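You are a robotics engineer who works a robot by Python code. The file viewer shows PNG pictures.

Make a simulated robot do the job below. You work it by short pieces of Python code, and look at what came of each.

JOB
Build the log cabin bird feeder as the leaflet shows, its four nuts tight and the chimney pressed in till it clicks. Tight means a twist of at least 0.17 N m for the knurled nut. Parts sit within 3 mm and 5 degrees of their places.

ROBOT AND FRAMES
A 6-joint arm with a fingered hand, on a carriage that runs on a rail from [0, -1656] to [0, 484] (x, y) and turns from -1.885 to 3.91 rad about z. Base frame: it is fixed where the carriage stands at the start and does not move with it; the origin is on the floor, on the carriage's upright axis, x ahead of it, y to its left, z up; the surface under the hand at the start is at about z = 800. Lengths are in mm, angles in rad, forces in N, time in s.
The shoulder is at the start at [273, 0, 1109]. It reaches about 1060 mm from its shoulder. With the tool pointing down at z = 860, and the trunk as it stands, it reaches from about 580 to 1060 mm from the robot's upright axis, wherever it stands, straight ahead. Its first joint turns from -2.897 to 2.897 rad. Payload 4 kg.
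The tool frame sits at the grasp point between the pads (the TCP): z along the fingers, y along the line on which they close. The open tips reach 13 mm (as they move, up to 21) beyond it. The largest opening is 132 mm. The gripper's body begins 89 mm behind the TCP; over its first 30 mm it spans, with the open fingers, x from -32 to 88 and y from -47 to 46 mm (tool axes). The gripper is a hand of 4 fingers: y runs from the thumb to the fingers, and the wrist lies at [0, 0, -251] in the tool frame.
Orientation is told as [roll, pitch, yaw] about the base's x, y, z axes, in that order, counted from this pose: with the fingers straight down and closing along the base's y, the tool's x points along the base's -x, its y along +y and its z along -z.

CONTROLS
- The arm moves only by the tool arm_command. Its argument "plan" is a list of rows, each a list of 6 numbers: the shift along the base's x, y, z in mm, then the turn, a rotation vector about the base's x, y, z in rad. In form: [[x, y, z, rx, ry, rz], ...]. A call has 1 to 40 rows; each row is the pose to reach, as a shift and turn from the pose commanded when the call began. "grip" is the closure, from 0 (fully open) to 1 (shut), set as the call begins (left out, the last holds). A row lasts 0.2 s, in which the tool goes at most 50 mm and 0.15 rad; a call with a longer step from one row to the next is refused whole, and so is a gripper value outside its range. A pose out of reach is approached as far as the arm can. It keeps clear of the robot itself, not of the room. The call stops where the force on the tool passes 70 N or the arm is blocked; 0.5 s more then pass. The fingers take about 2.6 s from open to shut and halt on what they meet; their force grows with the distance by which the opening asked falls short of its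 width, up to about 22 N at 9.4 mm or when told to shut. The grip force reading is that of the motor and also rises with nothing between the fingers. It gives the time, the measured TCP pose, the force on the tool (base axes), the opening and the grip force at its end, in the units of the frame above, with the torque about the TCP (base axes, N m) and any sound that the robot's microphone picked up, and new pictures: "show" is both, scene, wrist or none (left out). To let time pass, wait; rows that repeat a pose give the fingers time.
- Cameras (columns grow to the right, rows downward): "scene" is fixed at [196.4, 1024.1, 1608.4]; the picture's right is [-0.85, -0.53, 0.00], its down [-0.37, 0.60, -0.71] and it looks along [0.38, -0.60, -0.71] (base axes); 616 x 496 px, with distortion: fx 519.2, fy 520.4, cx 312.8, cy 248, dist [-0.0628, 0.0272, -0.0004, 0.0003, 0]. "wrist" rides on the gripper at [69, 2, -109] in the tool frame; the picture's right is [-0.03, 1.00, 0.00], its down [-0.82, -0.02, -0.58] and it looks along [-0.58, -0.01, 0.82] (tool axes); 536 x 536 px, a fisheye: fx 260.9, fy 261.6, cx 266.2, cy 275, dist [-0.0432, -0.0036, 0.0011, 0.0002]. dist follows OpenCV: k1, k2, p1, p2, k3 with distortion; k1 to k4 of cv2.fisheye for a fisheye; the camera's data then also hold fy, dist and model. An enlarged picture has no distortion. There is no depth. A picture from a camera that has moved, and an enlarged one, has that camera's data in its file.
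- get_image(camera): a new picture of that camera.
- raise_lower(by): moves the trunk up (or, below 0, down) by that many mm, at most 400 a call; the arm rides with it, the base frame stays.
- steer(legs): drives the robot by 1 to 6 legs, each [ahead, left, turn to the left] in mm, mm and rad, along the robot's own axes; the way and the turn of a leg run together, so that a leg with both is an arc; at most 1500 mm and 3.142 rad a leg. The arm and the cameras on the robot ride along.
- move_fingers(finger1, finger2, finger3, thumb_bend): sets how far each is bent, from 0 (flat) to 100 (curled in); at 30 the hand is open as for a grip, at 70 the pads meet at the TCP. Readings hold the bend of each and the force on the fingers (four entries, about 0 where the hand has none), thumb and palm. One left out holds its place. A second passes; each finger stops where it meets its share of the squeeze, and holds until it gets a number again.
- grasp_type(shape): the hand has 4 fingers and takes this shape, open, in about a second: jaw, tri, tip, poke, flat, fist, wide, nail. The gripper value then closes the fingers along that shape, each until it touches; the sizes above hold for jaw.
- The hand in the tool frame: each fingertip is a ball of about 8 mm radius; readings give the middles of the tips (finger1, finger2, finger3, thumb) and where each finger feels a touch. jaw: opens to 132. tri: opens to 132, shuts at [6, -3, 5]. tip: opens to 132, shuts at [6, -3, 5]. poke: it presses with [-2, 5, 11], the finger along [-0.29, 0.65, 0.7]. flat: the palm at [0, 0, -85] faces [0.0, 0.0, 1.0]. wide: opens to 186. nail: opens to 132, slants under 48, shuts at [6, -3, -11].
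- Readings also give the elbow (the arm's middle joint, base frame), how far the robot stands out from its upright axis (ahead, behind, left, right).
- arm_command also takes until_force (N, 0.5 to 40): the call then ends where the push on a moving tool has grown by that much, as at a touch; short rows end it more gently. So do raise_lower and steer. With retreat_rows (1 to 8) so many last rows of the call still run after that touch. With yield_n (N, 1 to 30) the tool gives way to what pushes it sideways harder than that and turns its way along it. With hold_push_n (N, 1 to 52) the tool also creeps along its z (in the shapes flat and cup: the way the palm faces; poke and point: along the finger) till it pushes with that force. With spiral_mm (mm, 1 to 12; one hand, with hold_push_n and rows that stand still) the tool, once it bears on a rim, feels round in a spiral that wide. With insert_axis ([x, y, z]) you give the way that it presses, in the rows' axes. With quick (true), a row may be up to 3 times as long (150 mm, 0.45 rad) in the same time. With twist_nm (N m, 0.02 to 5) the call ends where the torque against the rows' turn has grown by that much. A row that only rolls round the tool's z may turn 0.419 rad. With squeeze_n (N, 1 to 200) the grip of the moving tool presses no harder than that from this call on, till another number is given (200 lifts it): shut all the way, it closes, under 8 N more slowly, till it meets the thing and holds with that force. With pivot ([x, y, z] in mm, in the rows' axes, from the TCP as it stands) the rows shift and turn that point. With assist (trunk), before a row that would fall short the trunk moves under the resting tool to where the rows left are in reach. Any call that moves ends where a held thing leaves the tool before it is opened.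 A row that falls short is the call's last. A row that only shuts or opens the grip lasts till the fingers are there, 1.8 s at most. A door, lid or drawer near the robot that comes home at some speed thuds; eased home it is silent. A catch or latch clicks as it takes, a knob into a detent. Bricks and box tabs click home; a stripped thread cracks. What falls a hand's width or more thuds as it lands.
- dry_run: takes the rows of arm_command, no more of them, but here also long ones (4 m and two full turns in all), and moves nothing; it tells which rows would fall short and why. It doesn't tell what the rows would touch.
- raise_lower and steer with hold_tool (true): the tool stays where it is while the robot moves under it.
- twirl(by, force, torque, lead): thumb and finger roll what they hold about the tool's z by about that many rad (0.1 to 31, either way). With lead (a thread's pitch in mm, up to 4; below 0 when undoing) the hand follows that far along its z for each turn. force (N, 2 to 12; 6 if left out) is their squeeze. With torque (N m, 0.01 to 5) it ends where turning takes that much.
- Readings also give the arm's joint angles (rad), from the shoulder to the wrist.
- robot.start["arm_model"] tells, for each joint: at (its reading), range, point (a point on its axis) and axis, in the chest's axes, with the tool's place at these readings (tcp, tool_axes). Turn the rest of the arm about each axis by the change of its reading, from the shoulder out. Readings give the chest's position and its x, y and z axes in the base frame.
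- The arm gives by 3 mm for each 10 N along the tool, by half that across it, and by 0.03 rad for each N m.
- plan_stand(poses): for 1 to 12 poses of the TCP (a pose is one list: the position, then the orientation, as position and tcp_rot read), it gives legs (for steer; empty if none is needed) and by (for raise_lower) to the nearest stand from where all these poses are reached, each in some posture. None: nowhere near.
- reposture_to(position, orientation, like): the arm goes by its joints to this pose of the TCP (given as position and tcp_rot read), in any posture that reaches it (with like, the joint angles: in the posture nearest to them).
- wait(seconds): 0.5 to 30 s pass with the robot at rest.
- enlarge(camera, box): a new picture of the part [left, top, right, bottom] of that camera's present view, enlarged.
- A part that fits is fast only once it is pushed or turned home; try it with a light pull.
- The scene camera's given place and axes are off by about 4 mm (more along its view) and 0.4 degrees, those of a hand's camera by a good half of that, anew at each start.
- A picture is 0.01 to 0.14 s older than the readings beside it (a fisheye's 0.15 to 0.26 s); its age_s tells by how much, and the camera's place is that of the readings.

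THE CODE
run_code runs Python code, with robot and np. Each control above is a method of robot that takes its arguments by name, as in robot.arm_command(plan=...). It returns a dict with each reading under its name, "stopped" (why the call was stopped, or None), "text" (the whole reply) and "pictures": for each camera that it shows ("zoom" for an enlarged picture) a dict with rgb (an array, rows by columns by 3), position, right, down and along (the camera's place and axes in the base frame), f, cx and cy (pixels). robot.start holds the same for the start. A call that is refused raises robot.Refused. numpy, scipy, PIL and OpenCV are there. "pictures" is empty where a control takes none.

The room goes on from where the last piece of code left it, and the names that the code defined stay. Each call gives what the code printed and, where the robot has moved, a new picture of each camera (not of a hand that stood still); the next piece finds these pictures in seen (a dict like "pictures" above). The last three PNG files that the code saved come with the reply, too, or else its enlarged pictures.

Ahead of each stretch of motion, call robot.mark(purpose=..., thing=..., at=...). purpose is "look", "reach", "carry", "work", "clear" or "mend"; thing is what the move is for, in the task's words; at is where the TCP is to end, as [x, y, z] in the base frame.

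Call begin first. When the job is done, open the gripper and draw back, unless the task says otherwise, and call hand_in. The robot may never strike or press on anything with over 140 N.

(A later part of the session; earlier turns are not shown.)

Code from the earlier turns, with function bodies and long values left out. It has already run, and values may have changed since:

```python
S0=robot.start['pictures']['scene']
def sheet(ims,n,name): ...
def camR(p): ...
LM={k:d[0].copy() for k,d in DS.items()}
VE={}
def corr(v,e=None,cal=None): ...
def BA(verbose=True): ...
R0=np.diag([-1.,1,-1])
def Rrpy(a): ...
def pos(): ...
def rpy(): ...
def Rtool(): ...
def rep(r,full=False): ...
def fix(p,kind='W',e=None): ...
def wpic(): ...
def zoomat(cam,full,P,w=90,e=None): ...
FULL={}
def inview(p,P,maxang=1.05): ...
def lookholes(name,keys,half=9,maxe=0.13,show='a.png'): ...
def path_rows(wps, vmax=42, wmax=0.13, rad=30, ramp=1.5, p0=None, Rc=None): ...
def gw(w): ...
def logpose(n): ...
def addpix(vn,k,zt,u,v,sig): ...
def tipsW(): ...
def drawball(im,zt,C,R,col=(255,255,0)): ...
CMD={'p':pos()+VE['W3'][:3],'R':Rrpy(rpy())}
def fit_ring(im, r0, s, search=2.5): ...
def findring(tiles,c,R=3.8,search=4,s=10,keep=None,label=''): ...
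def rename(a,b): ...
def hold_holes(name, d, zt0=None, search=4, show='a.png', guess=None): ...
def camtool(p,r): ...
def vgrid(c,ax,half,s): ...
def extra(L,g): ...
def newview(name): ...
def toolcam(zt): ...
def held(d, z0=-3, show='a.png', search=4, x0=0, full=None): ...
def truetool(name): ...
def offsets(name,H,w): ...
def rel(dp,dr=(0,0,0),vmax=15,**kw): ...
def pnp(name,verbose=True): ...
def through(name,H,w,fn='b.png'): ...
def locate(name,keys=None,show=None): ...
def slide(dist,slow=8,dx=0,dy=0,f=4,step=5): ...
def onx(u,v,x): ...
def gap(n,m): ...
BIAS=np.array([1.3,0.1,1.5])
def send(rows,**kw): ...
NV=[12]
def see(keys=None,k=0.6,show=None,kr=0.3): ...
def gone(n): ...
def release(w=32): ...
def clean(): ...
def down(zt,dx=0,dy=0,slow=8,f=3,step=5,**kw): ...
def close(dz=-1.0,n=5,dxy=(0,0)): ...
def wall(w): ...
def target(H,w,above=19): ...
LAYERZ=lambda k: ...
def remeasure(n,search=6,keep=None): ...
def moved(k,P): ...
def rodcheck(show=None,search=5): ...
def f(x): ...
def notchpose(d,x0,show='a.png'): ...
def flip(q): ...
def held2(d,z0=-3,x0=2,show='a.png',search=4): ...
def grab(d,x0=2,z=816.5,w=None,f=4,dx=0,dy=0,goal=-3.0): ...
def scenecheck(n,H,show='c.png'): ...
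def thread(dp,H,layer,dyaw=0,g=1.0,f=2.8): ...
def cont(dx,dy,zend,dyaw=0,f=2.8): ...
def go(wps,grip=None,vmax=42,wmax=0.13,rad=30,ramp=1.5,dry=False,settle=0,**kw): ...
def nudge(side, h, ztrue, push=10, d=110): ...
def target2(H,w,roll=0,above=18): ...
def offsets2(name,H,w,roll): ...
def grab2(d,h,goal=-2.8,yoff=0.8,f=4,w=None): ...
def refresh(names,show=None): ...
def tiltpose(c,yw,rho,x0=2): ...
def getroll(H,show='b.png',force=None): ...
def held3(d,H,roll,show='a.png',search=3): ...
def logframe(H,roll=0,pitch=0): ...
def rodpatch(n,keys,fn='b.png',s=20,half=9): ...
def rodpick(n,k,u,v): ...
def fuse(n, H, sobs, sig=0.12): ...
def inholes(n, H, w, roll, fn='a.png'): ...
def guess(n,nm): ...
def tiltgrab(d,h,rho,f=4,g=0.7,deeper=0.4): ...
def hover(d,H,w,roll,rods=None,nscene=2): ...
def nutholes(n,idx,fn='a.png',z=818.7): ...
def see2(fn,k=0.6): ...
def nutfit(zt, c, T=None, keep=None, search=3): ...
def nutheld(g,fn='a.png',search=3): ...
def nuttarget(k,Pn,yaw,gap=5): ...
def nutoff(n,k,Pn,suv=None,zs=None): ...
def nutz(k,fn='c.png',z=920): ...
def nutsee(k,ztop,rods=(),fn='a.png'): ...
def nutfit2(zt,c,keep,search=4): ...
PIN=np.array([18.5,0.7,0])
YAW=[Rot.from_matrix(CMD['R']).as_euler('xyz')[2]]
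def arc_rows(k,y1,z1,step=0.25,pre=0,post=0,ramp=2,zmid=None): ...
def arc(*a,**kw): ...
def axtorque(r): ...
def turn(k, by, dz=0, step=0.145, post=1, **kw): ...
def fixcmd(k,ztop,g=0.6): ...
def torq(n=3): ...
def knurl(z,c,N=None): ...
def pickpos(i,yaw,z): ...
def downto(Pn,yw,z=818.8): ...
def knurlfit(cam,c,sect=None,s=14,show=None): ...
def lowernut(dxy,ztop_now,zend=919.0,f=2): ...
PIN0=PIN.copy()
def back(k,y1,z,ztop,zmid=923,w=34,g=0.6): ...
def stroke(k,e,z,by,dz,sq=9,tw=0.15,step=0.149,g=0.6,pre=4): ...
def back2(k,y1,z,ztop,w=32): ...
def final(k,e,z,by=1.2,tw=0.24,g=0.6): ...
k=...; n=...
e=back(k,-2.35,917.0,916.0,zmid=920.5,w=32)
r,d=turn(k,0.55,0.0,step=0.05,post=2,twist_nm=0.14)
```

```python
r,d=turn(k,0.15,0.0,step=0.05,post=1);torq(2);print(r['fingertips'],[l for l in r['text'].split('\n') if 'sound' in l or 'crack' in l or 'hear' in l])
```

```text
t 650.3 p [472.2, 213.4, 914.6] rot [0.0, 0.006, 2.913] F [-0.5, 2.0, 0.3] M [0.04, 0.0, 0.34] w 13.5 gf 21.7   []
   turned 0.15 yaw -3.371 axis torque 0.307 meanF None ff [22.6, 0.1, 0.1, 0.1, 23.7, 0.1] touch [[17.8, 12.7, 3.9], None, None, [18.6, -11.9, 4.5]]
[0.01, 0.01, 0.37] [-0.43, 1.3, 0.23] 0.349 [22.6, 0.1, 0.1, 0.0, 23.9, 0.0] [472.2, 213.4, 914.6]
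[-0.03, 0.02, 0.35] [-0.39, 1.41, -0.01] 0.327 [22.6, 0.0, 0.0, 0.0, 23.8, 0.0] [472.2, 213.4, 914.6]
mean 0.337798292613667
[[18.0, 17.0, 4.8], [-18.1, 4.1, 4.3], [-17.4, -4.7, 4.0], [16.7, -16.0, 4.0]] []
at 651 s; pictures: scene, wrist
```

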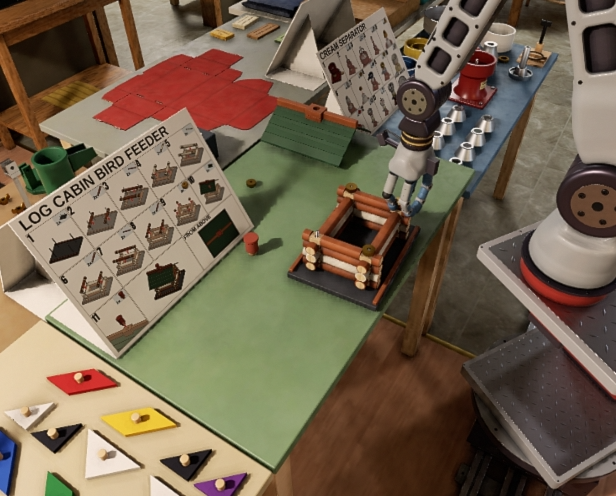

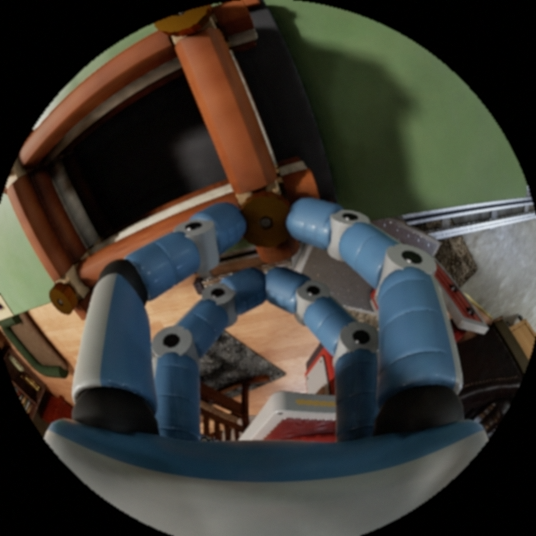

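```python
CMD['p']=pos()+BIAS;CMD['R']=Rrpy(rpy())
i=1;yw=-0.7;Pk=pickpos(i,yw,818.8)
robot.mark(purpose="clear",thing="knurled nut on the near right rod",at=[474,213,960])
release(34)
robot.mark(purpose="reach",thing="fourth knurled nut",at=Pk.tolist())
wps=[(np.r_[CMD['p'][:2],965],None),([680,212,972],-1.9),(np.r_[Pk[:2]+[-20,0],905],-0.8),(Pk+[0,0,45],yw),(Pk+[0,0,18],yw)]
go(wps,wmax=0.145,settle=3)
Pn=nutheld([18.5,0.7,pos()[2]+1.5-818.7],search=4)
```

```text
t 653.0 p [472.2, 213.1, 914.5] rot [-0.001, 0.004, 2.902] F [-0.5, 0.0, -0.9] M [0.0, 0.03, 0.02] w 35.8 gf 0.1   []
t 658.1 p [888.4, 212.8, 835.8] rot [-0.004, -0.001, -0.703] F [-0.8, 1.1, 0.4] M [-0.01, 0.02, -0.02] w 35.7 gf 0.0   []
nut top in tool [16.1  0.9 18.6] 0.71
at 658 s; pictures: scene, wrist, a.png
```

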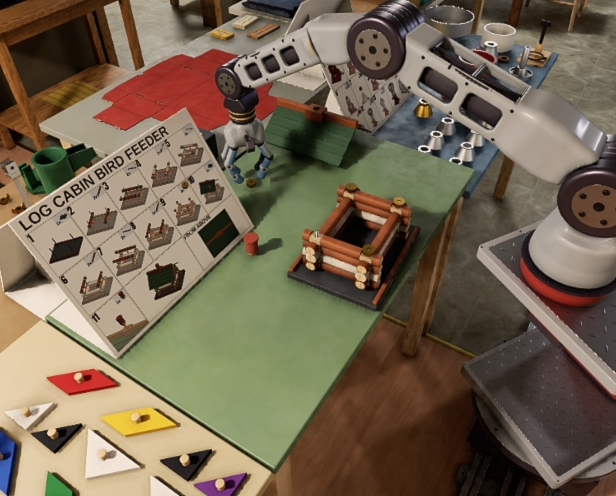

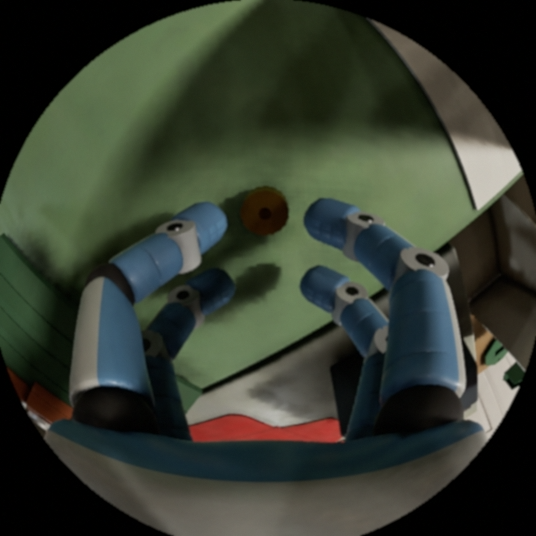

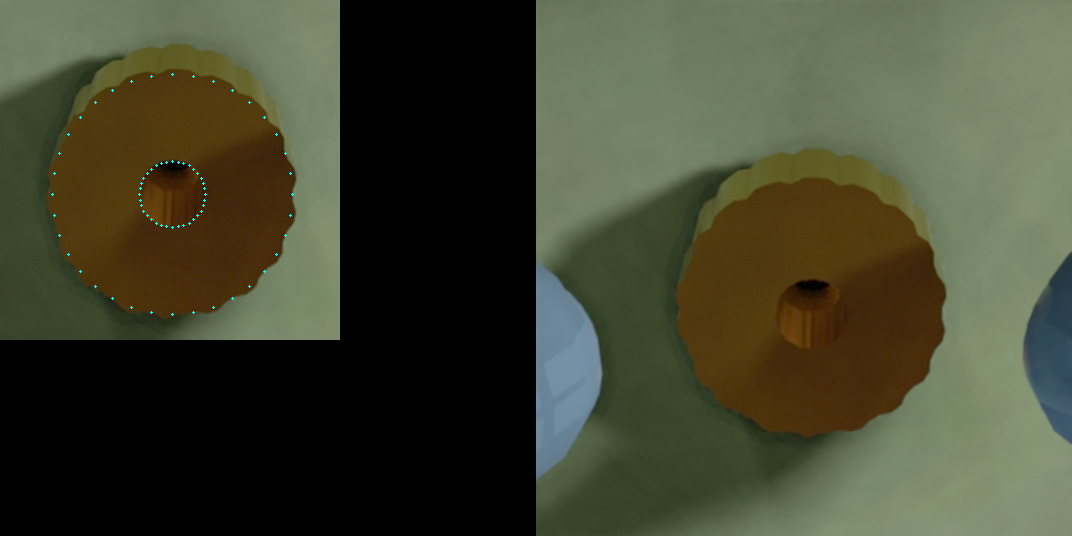

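```python
CMD['p']=pos()+BIAS;CMD['R']=Rrpy(rpy())
downto(Pn+[0.5,0,0],-0.703)
Pn=nutheld([18.0,0.7,pos()[2]+1.5-818.7],fn='b.png')
ok=abs(Pn[0]-18.0)<1.2 and abs(Pn[1]-0.7)<2.5
if ok:
    r=send([[0]*6]*7,grip=1.0,squeeze_n=7);print(r['finger forces'],r['touch'])
    Pn=nutheld(Pn,fn='b.png')
    if min(r['finger forces'][0],r['finger forces'][4])>3 and abs(Pn[0]-18.0)<1.6:
        k='rodFL_t';yw=1.66;T=LM[k]+[0,0,7+14]-Rrpy([0,0,yw])@R0@Pn
        robot.mark(purpose="carry",thing="fourth knurled nut",at=T.tolist())
        go([(CMD['p']+[0,0,60],None),([735,255,975],0.5),(T+[0,0,35],yw),(T,yw)],settle=3,rad=40,wmax=0.145)
        YAW[0]=yw;Pn=nutheld(Pn)
        n='W%d'%NV[0];NV[0]+=1;newview(n);VE[n]=np.zeros(6);fuse(n,None,[])
        rodpatch(n,['rodNL_t','rodNR_t','rodFR_t']);zs=nutz(k)
```

```text
nut at [877.6 224.3 818.7] shift [  1.5  -1.1 -18.5]
t 659.6 p [889.5, 210.6, 816.7] rot [0.003, -0.005, -0.706] F [-0.2, 0.8, -0.5] M [-0.04, 0.01, -0.02] w 35.7 gf 0.0   []
nut top in tool [18.1  1.5 -0.5] 0.73
t 662.1 p [889.4, 210.6, 816.6] rot [0.003, -0.005, -0.706] F [0.2, 0.2, 0.7] M [0.0, -0.04, 0.0] w 14.2 gf 7.6   []
[5.0, 0.1, 0.0, 0.0, 5.0, 0.0] [[18.3, 11.3, 4.3], None, None, [17.3, -12.4, 3.5]]
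nut top in tool [17.9  0.3 -0.5] 0.75
t 666.9 p [585.4, 395.6, 933.9] rot [0.002, 0.002, 1.658] F [-0.3, -0.6, -0.3] M [0.02, -0.05, 0.01] w 14.1 gf 6.6   []
nut top in tool [17.9  0.7 -0.5] 0.77
fuse 0 [-0.2327 -0.4266 -0.2842 -0.0008  0.0002  0.0002  0.    ] sd [0.65 0.69 0.66] max res 0.9
Traceback (most recent call last):
  File "code172", line 14, in <module>
    rodpatch(n,['rodNL_t','rodNR_t','rodFR_t']);zs=nutz(k)
    ~~~~~~~~^^^^^^^^^^^^^^^^^^^^^^^^^^^^^^^^^^^
  File "code73", line 6, in rodpatch
    zt=zoomat('wrist',FULL[n],LM[k],w=44,e=VE[n]);im=patch([zt],LM[k],half,s);RP[k]=(zt,LM[k].copy(),s,half);im=(255*(im/255.)**0.7).astype(np.uint8);c=int(half*s)
  File "code10", line 11, in zoomat
    return fix(zoom(cam,[a,b,a+w,b+h]),kind,e)
               ~~~~^^^^^^^^^^^^^^^^^^^
  File "code2", line 4, in zoom
    r=robot.enlarge(camera=cam,box=[int(b) for b in box])
Refused: the op, or a key or number that it needs
at 667 s; pictures: scene, wrist, b.png, a.png
```

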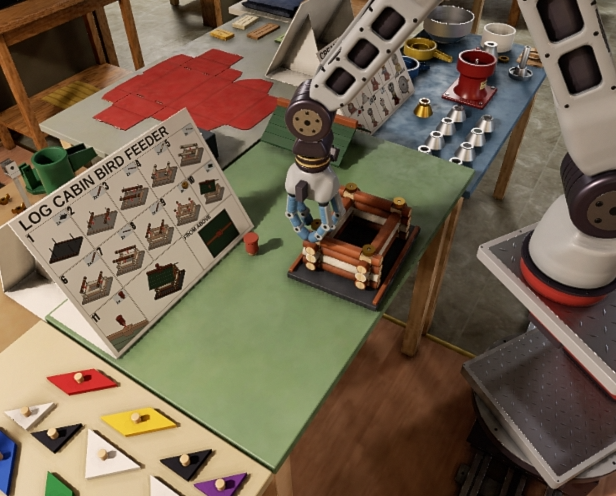

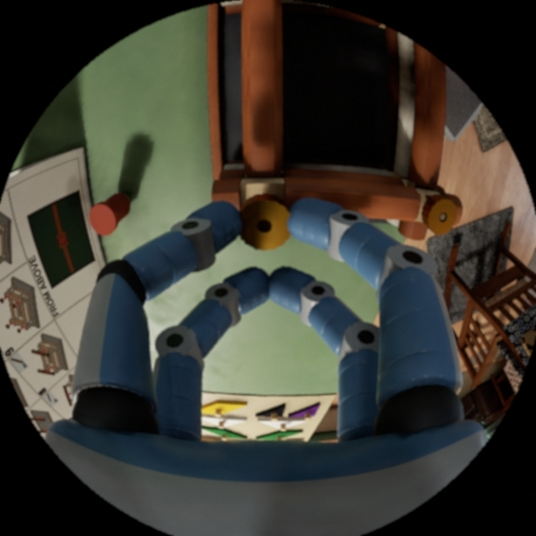

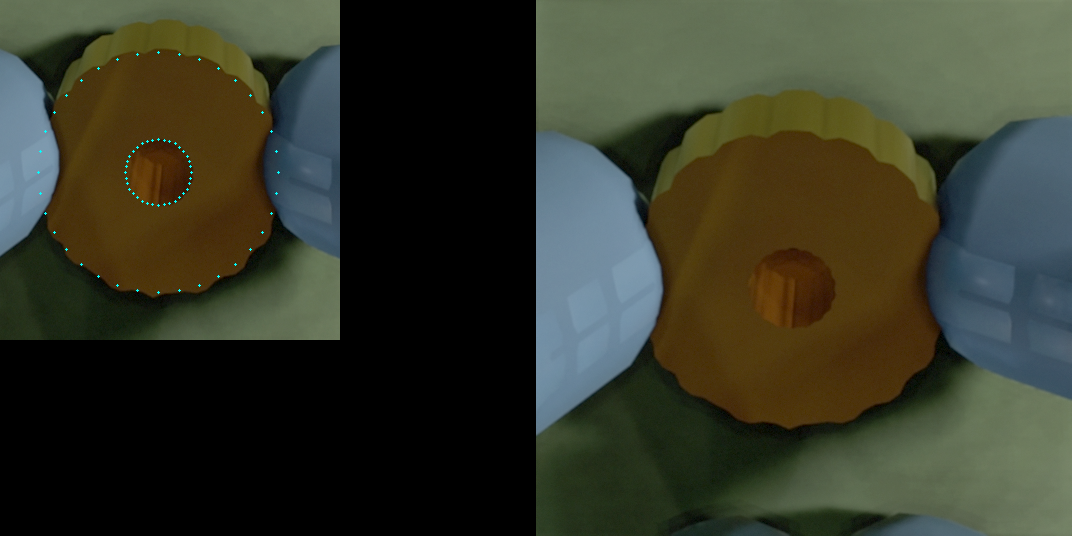

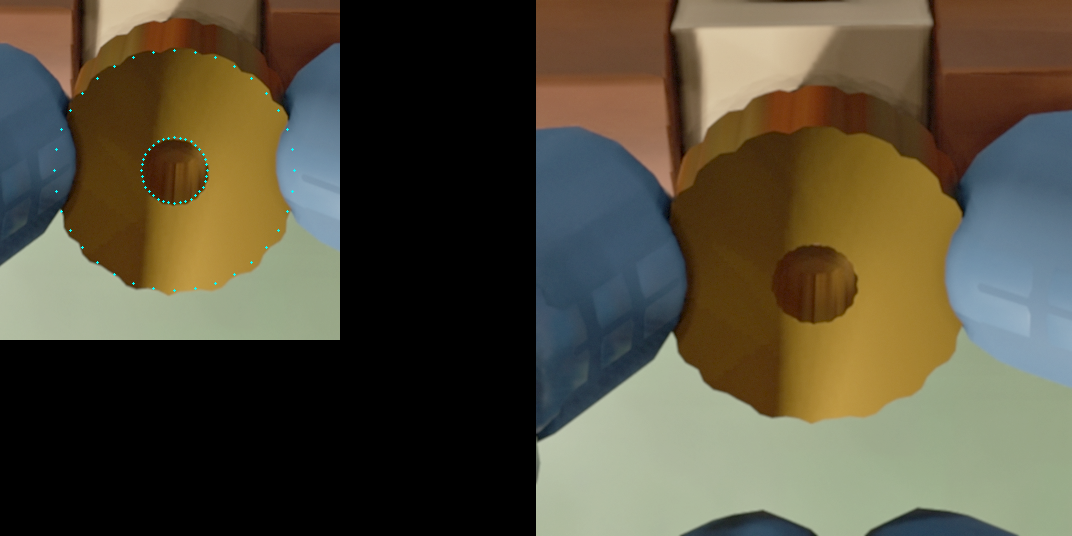

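```python
rodpatch(n,['rodNL_t']);zs=nutz(k)
```

```text
at 667 s; pictures: b.png, c.png
```

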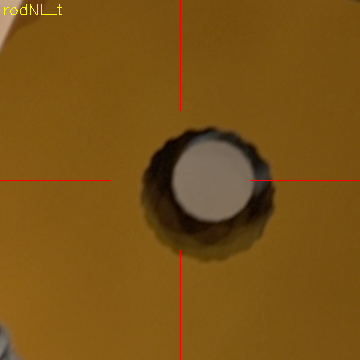

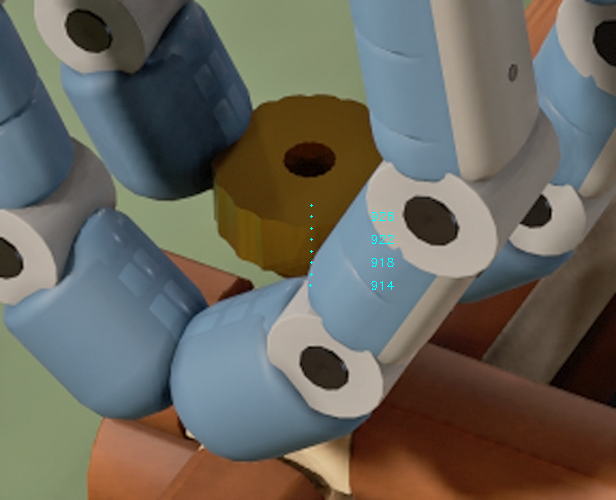

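```python
rodpick(n,'rodNL_t',213,180)
off=nutoff(n,k,Pn,(310,159),zs)
```

```text
fuse 1 [-0.3799  1.0935 -0.3745 -0.0004  0.0001 -0.0002 -0.6311] sd [0.22 0.23 0.27] max res 2.2
true [586.83 397.68 935.62] true-cmd [ 0.16  1.19 -0.45] rpy [0.0013 0.0001 1.6571] rod - nut bottom [ 0.32 -1.15 -4.55]
at 667 s; pictures: none, as the robot has not moved
```

```python
zt0=936.7;z0=pos()[2]
r=lowernut([0.3,-0.9],zt0,zend=920.0);print('nut top about',zt0+pos()[2]-z0)
Pn=nutheld(Pn);zs=nutz(k)
```

```text
t 669.0 p [587.1, 395.3, 917.1] rot [0.002, 0.002, 1.656] F [-1.2, 0.6, 0.3] M [0.02, -0.01, -0.03] w 12.6 gf 6.6   []
nut top about 919.9000000000002
nut top in tool [18.   1.  -0.5] 0.77
at 669 s; pictures: scene, wrist, a.png, c.png
```

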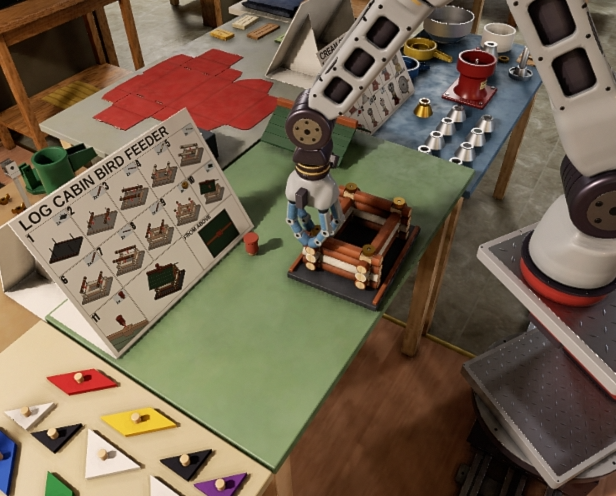

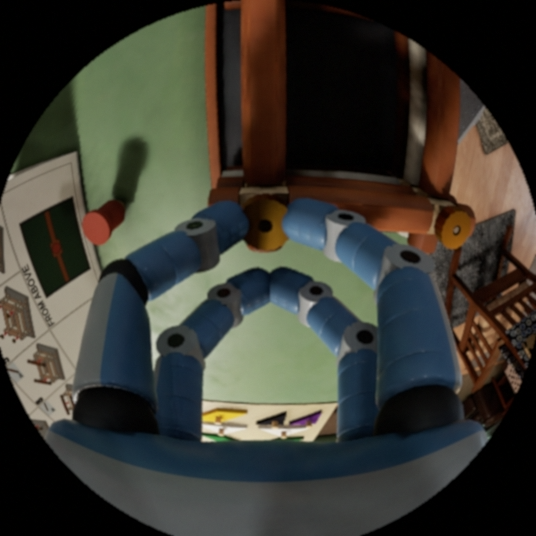

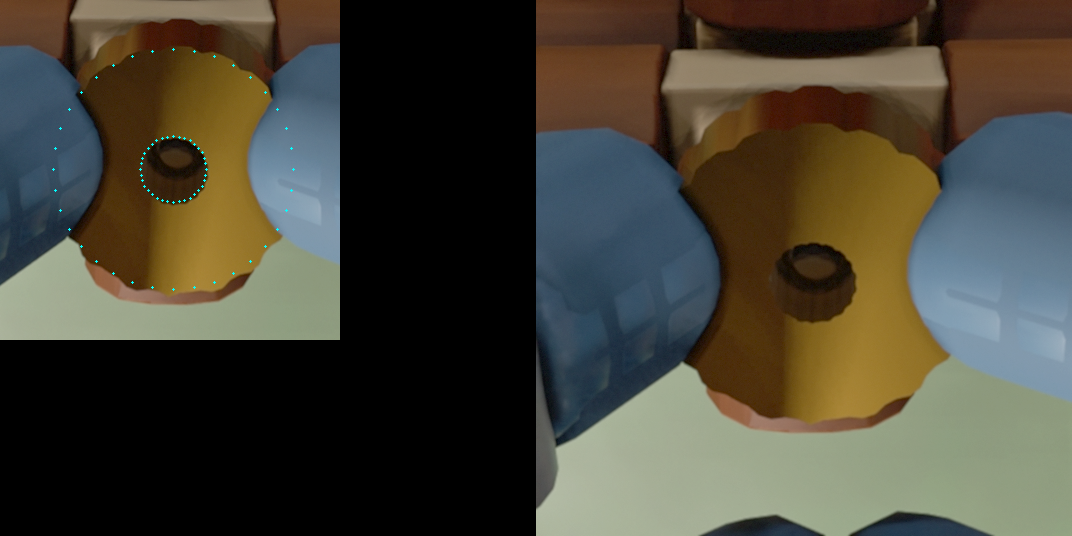

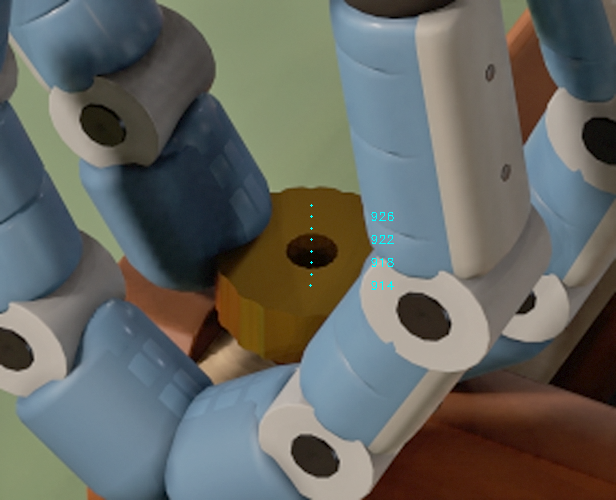

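```python
robot.mark(purpose="work",thing="knurled nut on the far left rod",at=[576,392,919])
PIN[:]=[18.2,0.9,0]
r,d=turn(k,5.62,-0.6,step=0.149,twist_nm=0.15)
PIN[:]=PIN0
zs=nutz(k)
```

```text
t 677.5 p [576.5, 390.7, 917.7] rot [0.003, 0.001, 2.318] F [-0.2, -0.1, -0.2] M [-0.02, 0.0, 0.03] w 11.0 gf 6.9   []
   turned 5.62 yaw -3.96 axis torque 0.034 meanF None ff [4.8, 0.0, 0.0, 0.0, 5.1, 0.0] touch [[18.1, 10.7, 3.1], None, None, [19.3, -11.9, 4.0]]
at 678 s; pictures: scene, wrist, c.png
```

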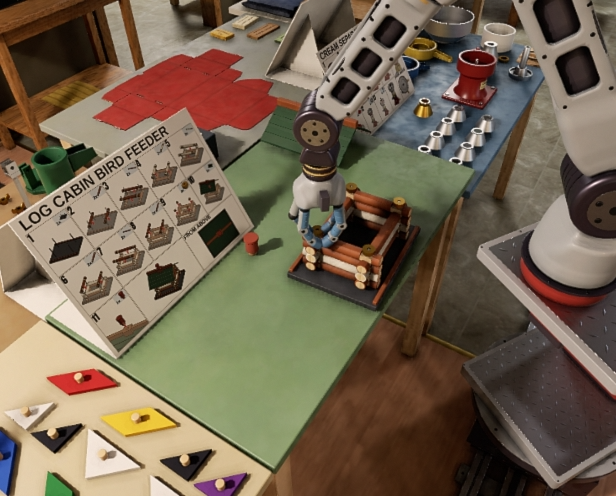

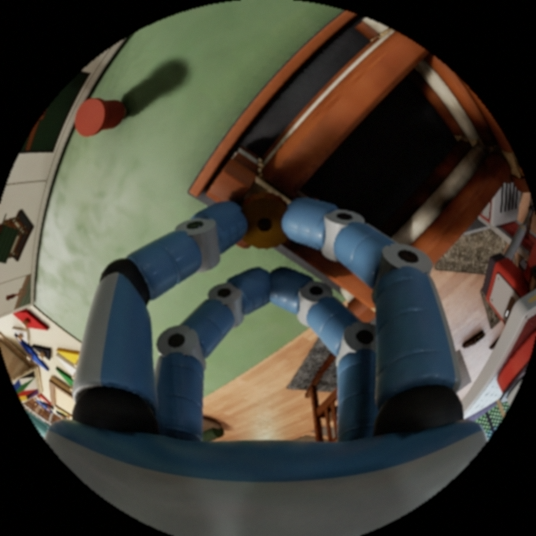

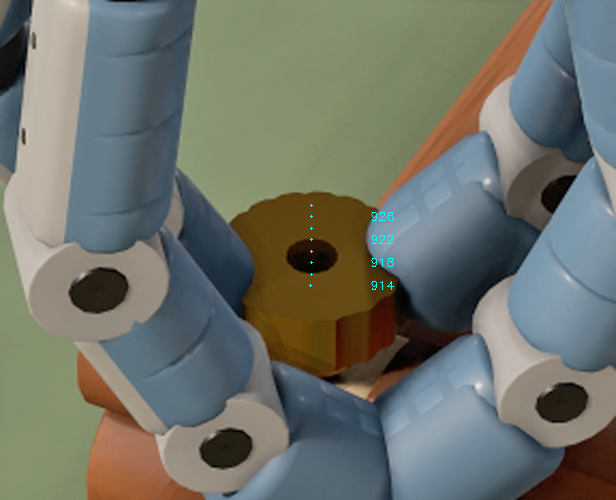

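```python
n=nutsee(k,919.1);CH=[zoomat('wrist',FULL[n],np.array([741,408,832.]),w=80,e=VE[n])]
e=back(k,1.66,920.0,919.1);n='W%d'%(NV[0]-1);CH.append(zoomat('wrist',FULL[n],np.array([741,408,832.]),w=80,e=VE[n]))
r,d=stroke(k,e,919.7,5.62,-0.6,pre=5)
if not r['stopped']:
    e=back(k,1.66,919.8,918.2)
    r,d=stroke(k,e,919.3,5.62,-0.4,pre=5)
zs=nutz(k)
CH.append(zoomat('scene',S0,np.array([741,408,828.]),w=50))
sheet([(255*(z['rgb']/255.)**0.7).astype(np.uint8) for z in CH],3,'b.png')
```

```text
fuse 0 [ 0.8245 -0.3724 -0.097   0.0001 -0.      0.0001  0.    ] sd [0.81 0.67 0.64] max res 0.9
fuse 1 [0.278  1.1218 0.3469 0.0003 0.     0.0001 0.    ] sd [0.25 0.27 0.66] max res 2.1
t 684.1 p [586.9, 394.8, 917.7] rot [0.0, 0.005, 1.66] F [-0.6, -0.2, 0.1] M [-0.03, 0.02, 0.0] w 34.9 gf 0.1   []
   yaw 1.66 ff [0.0, 0.1, 0.0, 0.0, 0.0, 0.0] touch None
fuse 0 [-0.295  -0.5167  0.3689 -0.0007 -0.0001  0.0008  0.    ] sd [0.66 0.71 0.67] max res 1.0
fuse 1 [-0.8096  0.7742  0.8214 -0.0005 -0.      0.0008  0.    ] sd [0.17 0.34 0.68] max res 2.0
true-cmd [ 0.96 -0.4  -0.7 ] nut axis in tool [18.02  1.59  0.26]
t 686.3 p [586.8, 394.8, 917.6] rot [0.0, 0.005, 1.658] F [0.2, -0.2, 0.0] M [-0.01, -0.03, 0.01] w 12.8 gf 9.2   []
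   yaw 1.66 ff [7.3, 0.1, 0.0, 0.0, 7.3, 0.0] touch [[18.8, 12.0, 4.6], None, None, [17.8, -11.3, 5.5]]
t 694.8 p [574.1, 391.6, 917.1] rot [0.0, 0.001, 2.318] F [1.2, -0.7, -0.1] M [0.01, -0.05, 0.06] w 13.0 gf 8.6   []
   turned 5.62 yaw -3.96 axis torque 0.052 meanF None ff [7.9, 0.0, 0.0, 0.0, 8.0, 0.0] touch [[17.9, 11.4, 5.2], None, None, [17.6, -11.3, 5.1]]
t 701.4 p [586.7, 396.2, 918.5] rot [0.003, 0.004, 1.658] F [-0.7, 0.2, 0.5] M [-0.02, 0.01, 0.02] w 35.1 gf 0.1   []
   yaw 1.66 ff [0.0, 0.0, 0.1, 0.1, 0.0, 0.1] touch None
fuse 0 [ 0.2846 -0.0733  0.2283 -0.0007 -0.      0.0002  0.    ] sd [0.66 0.64 0.65] max res 1.0
fuse 1 [-0.0929  0.3232  0.4089 -0.0006  0.      0.0002  0.    ] sd [0.16 0.31 0.61] max res 1.0
true-cmd [ 0.32 -0.35  0.16] nut axis in tool [18.12  0.93  1.8 ]
t 703.8 p [586.4, 395.6, 916.5] rot [0.003, 0.004, 1.656] F [-0.2, 0.1, 0.7] M [-0.01, 0.01, -0.02] w 13.8 gf 8.6   []
   yaw 1.66 ff [7.4, 0.0, 0.0, 0.1, 7.5, 0.1] touch [[18.7, 11.8, 4.3], None, None, [17.5, -12.3, 3.3]]
t 712.1 p [575.0, 390.5, 917.9] rot [0.001, 0.004, 2.318] F [-0.6, -0.6, 0.4] M [-0.02, -0.01, 0.04] w 13.2 gf 8.8   []
   turned 5.62 yaw -3.96 axis torque 0.056 meanF None ff [7.4, 0.1, 0.0, 0.0, 8.1, 0.0] touch [[18.7, 11.3, 5.3], None, None, [17.8, -12.5, 4.9]]
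at 712 s; pictures: scene, wrist, a.png, c.png, b.png
```

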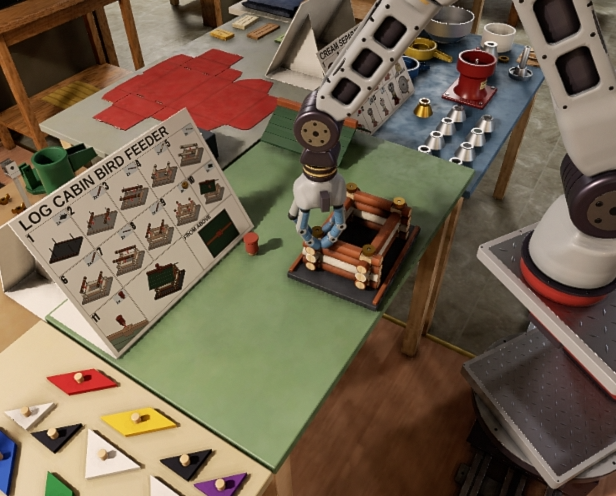

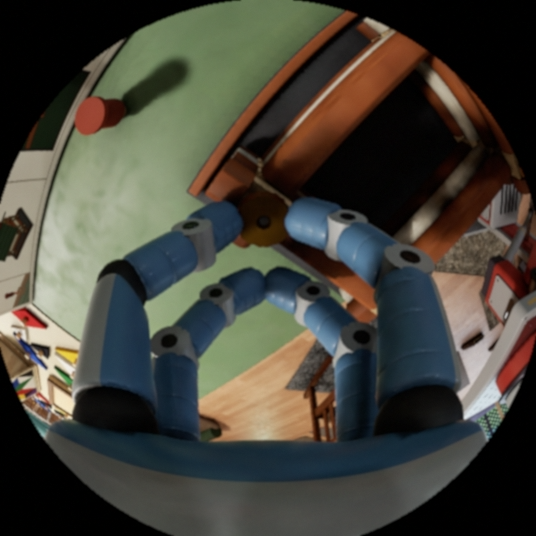

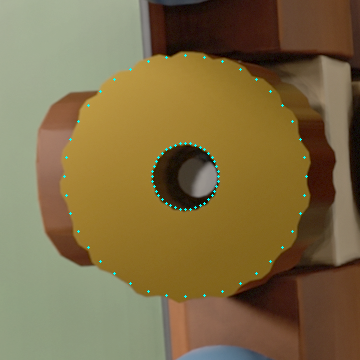

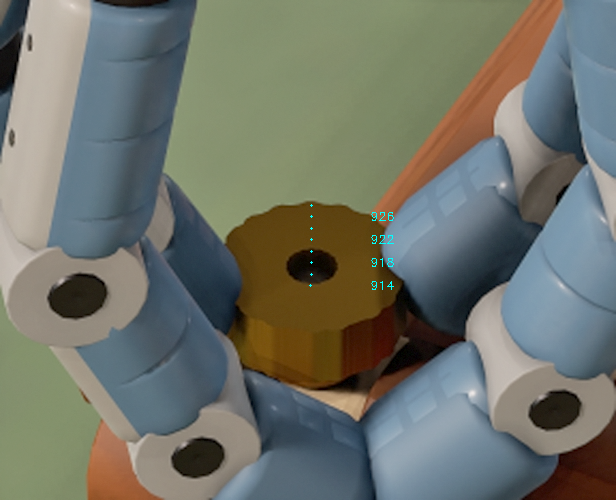

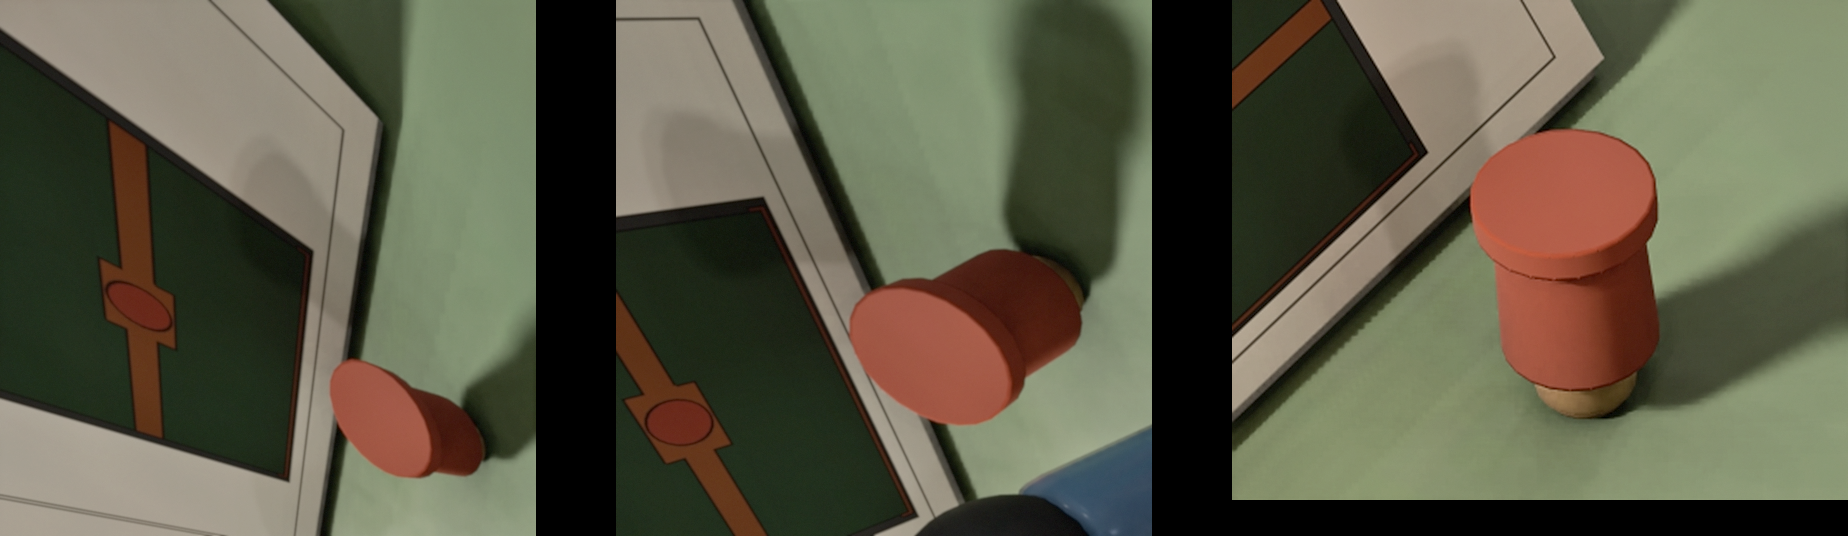

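```python
e=back(k,1.66,919.7,917.35)
r,d=stroke(k,e,919.2,5.62,-0.3,sq=10,pre=5,tw=0.16)
if not r['stopped']:
    e=back(k,1.66,919.5,916.45)
    r,d=stroke(k,e,918.8,4.5,-0.2,sq=12,pre=5,tw=0.16,step=0.13)
zs=nutz(k)
```

```text
t 718.7 p [586.7, 394.5, 918.3] rot [0.003, 0.004, 1.659] F [0.1, -2.0, -0.2] M [0.01, 0.01, -0.01] w 34.4 gf 0.0   []
   yaw 1.66 ff [0.0, 0.0, 0.1, 0.0, 0.0, 0.0] touch None
fuse 0 [ 0.9685 -0.7512  0.4204 -0.0003 -0.0006  0.0002  0.    ] sd [0.87 0.78 0.68] max res 1.1
fuse 1 [ 0.8775  0.0472  0.6875 -0.0002 -0.0006  0.0002  0.    ] sd [0.17 0.32 0.65] max res 1.7
true-cmd [-0.08 -0.96 -0.05] nut axis in tool [17.54  0.5   2.36]
t 721.1 p [585.8, 395.3, 916.5] rot [0.003, 0.003, 1.657] F [0.8, -1.1, 1.1] M [0.02, 0.02, -0.01] w 13.3 gf 10.0   []
   yaw 1.66 ff [8.7, 0.0, 0.0, 0.1, 8.2, 0.0] touch [[19.0, 11.8, 5.6], None, None, [17.8, -13.0, 4.9]]
t 729.3 p [574.5, 389.9, 916.7] rot [0.005, -0.001, 2.314] F [-0.9, -1.2, -0.2] M [-0.01, -0.01, -0.02] w 12.1 gf 9.8   []
   turned 5.62 yaw -3.96 axis torque 0.007 meanF None ff [10.0, 0.0, 0.0, 0.0, 8.4, 0.1] touch [[18.4, 11.2, 5.2], None, None, [17.8, -11.4, 4.7]]
t 735.9 p [586.5, 397.4, 918.1] rot [0.0, 0.005, 1.657] F [-1.2, 0.3, 0.4] M [-0.01, -0.01, 0.01] w 34.0 gf 0.2   []
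   yaw 1.66 ff [0.1, 0.0, 0.1, 0.0, 0.0, 0.1] touch None
fuse 0 [ 0.4831 -0.1057  0.0264 -0.0005 -0.0007  0.0005  0.    ] sd [0.7  0.64 0.64] max res 0.8
fuse 1 [ 0.2429 -0.3095 -0.0535 -0.0006 -0.0007  0.0005  0.    ] sd [0.17 0.29 0.59] max res 0.8
true-cmd [ 0.06  0.27 -0.01] nut axis in tool [18.76  0.69  3.11]
t 738.0 p [586.5, 395.3, 918.0] rot [0.003, 0.004, 1.657] F [-0.3, 0.5, 0.1] M [0.01, -0.02, -0.04] w 15.0 gf 11.8   []
   yaw 1.66 ff [9.5, 0.0, 0.0, 0.0, 9.3, 0.0] touch [[19.9, 12.3, 4.1], None, None, [18.0, -12.2, 4.4]]
t 745.9 p [568.9, 370.8, 916.3] rot [0.002, 0.005, -2.844] F [3.5, 2.0, -0.1] M [0.02, -0.06, 0.13] w 15.2 gf 11.6   []
   turned 4.5 yaw -2.84 axis torque 0.111 meanF None ff [9.7, 0.0, 0.0, 0.1, 10.7, 0.0] touch [[18.3, 11.8, 4.0], None, None, [19.1, -12.3, 4.1]]
at 746 s; pictures: scene, wrist, a.png, c.png
```

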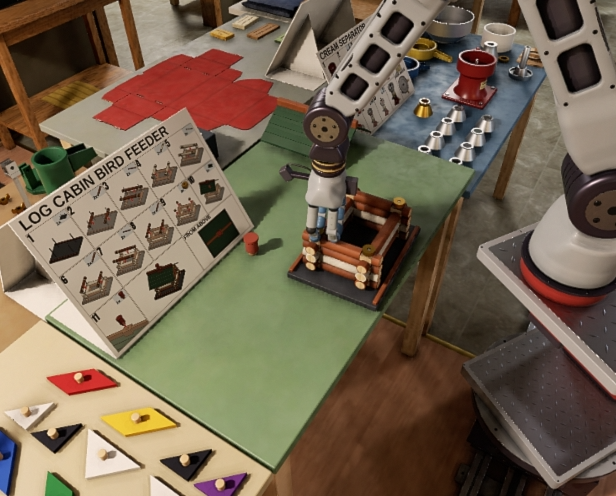

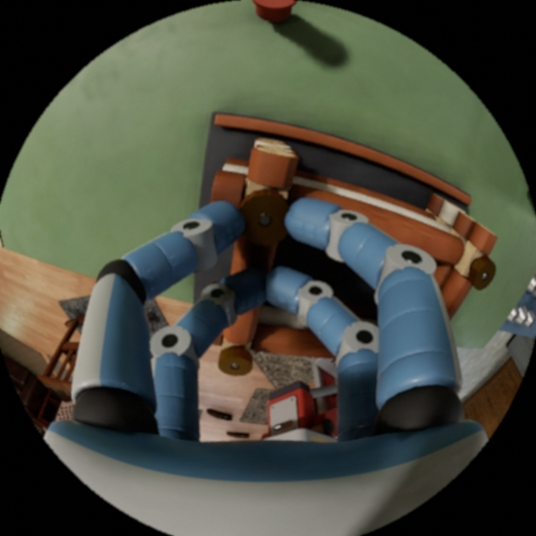

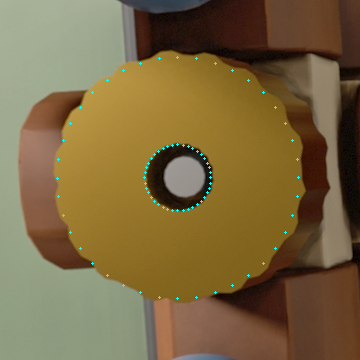

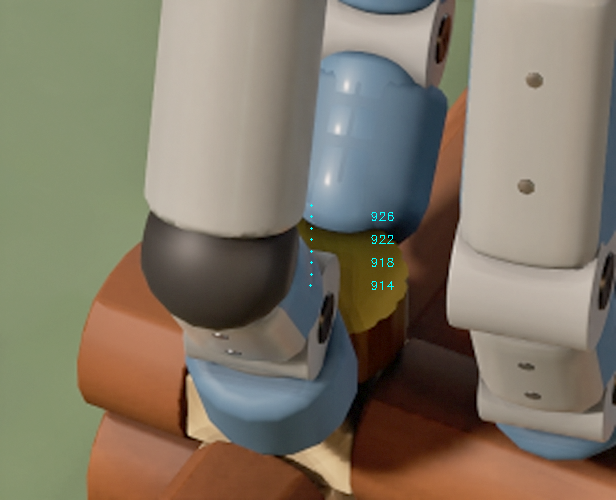

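```python
r=send([[0]*6]*5,grip=1.0,squeeze_n=200);print(r['finger forces'],r['touch'],axtorque(r),r.get('mean force'))
r,d=turn(k,1.1,0.0,step=0.06,post=1,twist_nm=0.2);torq(2);print(r['fingertips'],[l for l in r['text'].split('\n') if 'sound' in l or 'crack' in l or 'hear' in l])
```

```text
t 747.0 p [569.0, 370.6, 916.3] rot [0.002, 0.005, -2.844] F [3.5, 1.0, 0.3] M [0.01, 0.02, 0.09] w 14.3 gf 21.9   []
[18.3, 0.0, 0.0, 0.0, 18.3, 0.0] [[17.4, 10.8, 3.3], None, None, [18.4, -12.1, 4.0]] 0.07996672852449277 [3.12, 1.39, -0.13]
t 751.4 p [573.7, 389.7, 920.5] rot [-0.001, 0.004, 2.342] F [-1.4, -2.1, 8.0] M [-0.14, -0.1, 0.1] w 13.2 gf 21.7   []
   turned 1.1 yaw -3.94 axis torque 0.145 meanF None ff [23.1, 0.1, 0.0, 0.0, 23.5, 0.0] touch [[16.1, 10.3, 10.9], None, None, [21.3, -13.2, 10.7]]
[-0.11, -0.11, 0.15] [-1.51, -1.18, 8.35] 0.185 [22.9, 0.0, 0.0, 0.0, 23.6, 0.1] [573.7, 389.7, 920.5]
[-0.12, -0.07, 0.09] [-1.24, -1.04, 8.38] 0.12 [22.8, 0.0, 0.0, 0.0, 23.7, 0.1] [573.7, 389.7, 920.5]
mean 0.15266999490992472
[[17.5, 13.1, 3.2], [-17.7, 4.8, 4.2], [-18.1, -4.7, 3.3], [17.8, -11.7, 2.2]] []
at 752 s; pictures: scene, wrist
```

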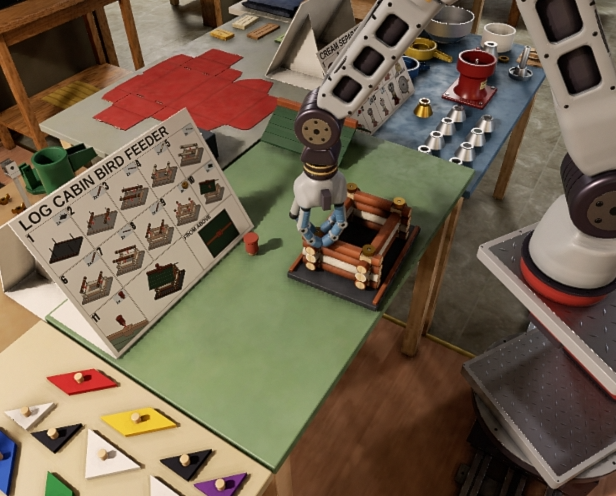

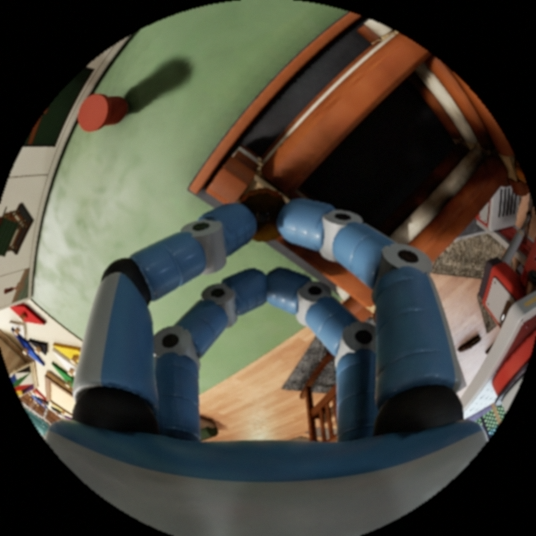

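```python
e=back(k,0.78,917.0,915.8,zmid=922.5,w=33)
```

```text
t 758.4 p [601.1, 390.2, 916.6] rot [0.003, 0.004, 0.773] F [-0.1, -0.7, -0.1] M [0.0, -0.02, -0.02] w 33.3 gf 0.0   []
   yaw 0.78 ff [0.0, 0.0, 0.0, 0.0, 0.1, 0.0] touch None
fuse 0 [ 0.5997  0.4177 -0.0608 -0.0007 -0.0001 -0.0005  0.    ] sd [0.73 0.68 0.64] max res 1.2
fuse 1 [ 0.342   0.8796 -0.0068 -0.0006 -0.     -0.0005  0.    ] sd [0.25 0.25 0.6 ] max res 1.2
true-cmd [-0.07 -0.8   1.22] nut axis in tool [17.89  1.1   2.47]
at 758 s; pictures: scene, wrist, a.png
```

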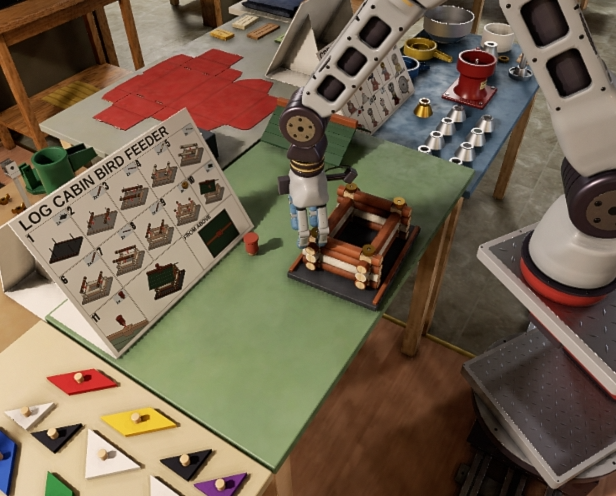

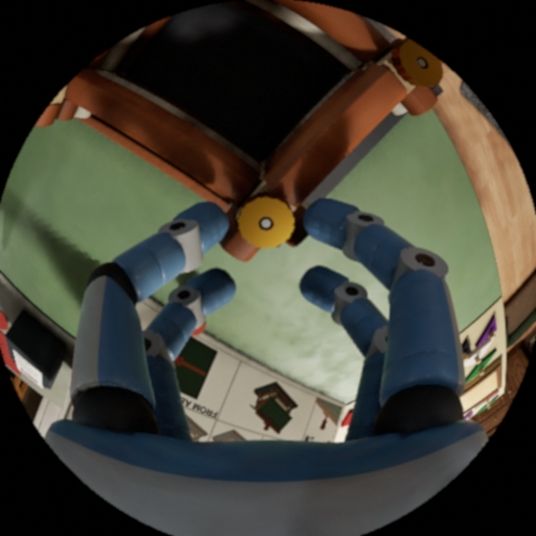

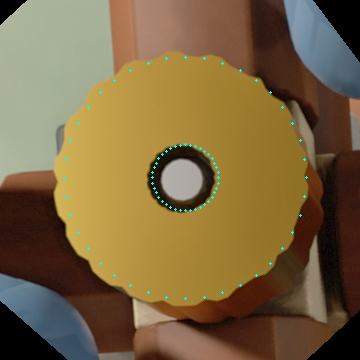

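```python
r=final(k,e+[0,-0.4,0],915.7,by=1.4,tw=0.30,g=0.6)
```

```text
t 761.0 p [599.9, 389.1, 914.7] rot [0.004, 0.002, 0.776] F [0.1, -0.8, 2.1] M [-0.05, 0.06, 0.07] w 13.9 gf 21.8   []
   yaw 0.78 ff [19.3, 0.1, 0.0, 0.0, 19.8, 0.1] touch [[18.0, 11.3, 4.0], None, None, [19.1, -12.4, 4.6]]
start torque 0.058 None
t 769.3 p [601.4, 365.2, 913.2] rot [-0.001, 0.001, -0.618] F [-1.2, 2.1, 0.8] M [0.06, -0.01, 0.15] w 14.2 gf 22.7   []
   turned 1.4 yaw -0.62 axis torque 0.169 meanF [-1.66, 2.55, 1.1] ff [21.6, 0.0, 0.0, 0.1, 20.4, 0.0] touch [[18.0, 12.9, 4.3], None, None, [18.9, -11.0, 3.9]]
[0.05, -0.01, 0.16] [-1.92, 2.68, 1.18] 0.178 [21.6, 0.0, 0.1, 0.1, 20.4, 0.0] [601.4, 365.2, 913.2]
[0.04, 0.01, 0.17] [-1.44, 2.56, 0.8] 0.191 [20.5, 0.1, 0.0, 0.0, 18.9, 0.1] [601.7, 365.3, 913.4]
mean 0.18447586366865035
[[17.9, 17.3, 3.6], [-17.8, 6.5, 3.9], [-18.3, -4.3, 3.6], [17.4, -15.1, 3.9]] []
at 770 s; pictures: scene, wrist
```

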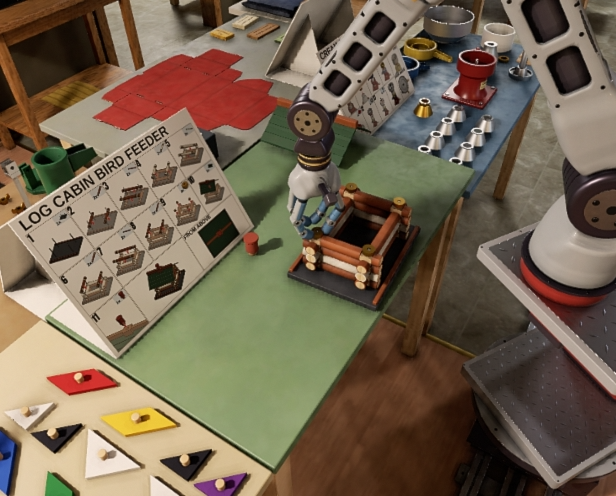

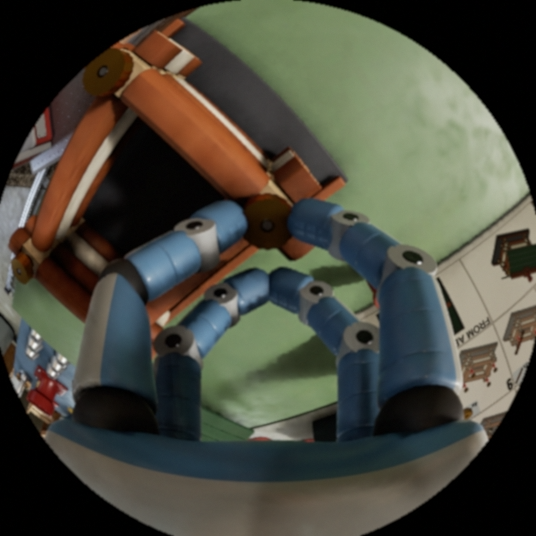

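```python
e=back2(k,0.6,916.3,915.6)
```

```text
t 773.9 p [602.8, 387.0, 914.8] rot [-0.001, -0.003, 0.593] F [-0.4, 0.8, -0.3] M [-0.02, 0.0, 0.02] w 31.9 gf 0.0   []
   yaw 0.6 ff [0.0, 0.0, 0.0, 0.1, 0.1, 0.0] touch None
fuse 0 [ 0.0786 -0.2401  0.2048  0.     -0.0001 -0.      0.    ] sd [0.64 0.65 0.65] max res 0.3
fuse 1 [-0.0292  0.0864  0.2382  0.0001 -0.0001 -0.      0.    ] sd [0.27 0.21 0.6 ] max res 0.6
true-cmd [ 0.28 -0.83 -0.17] nut axis in tool [18.27  1.42  0.48]
at 774 s; pictures: scene, wrist, a.png
```

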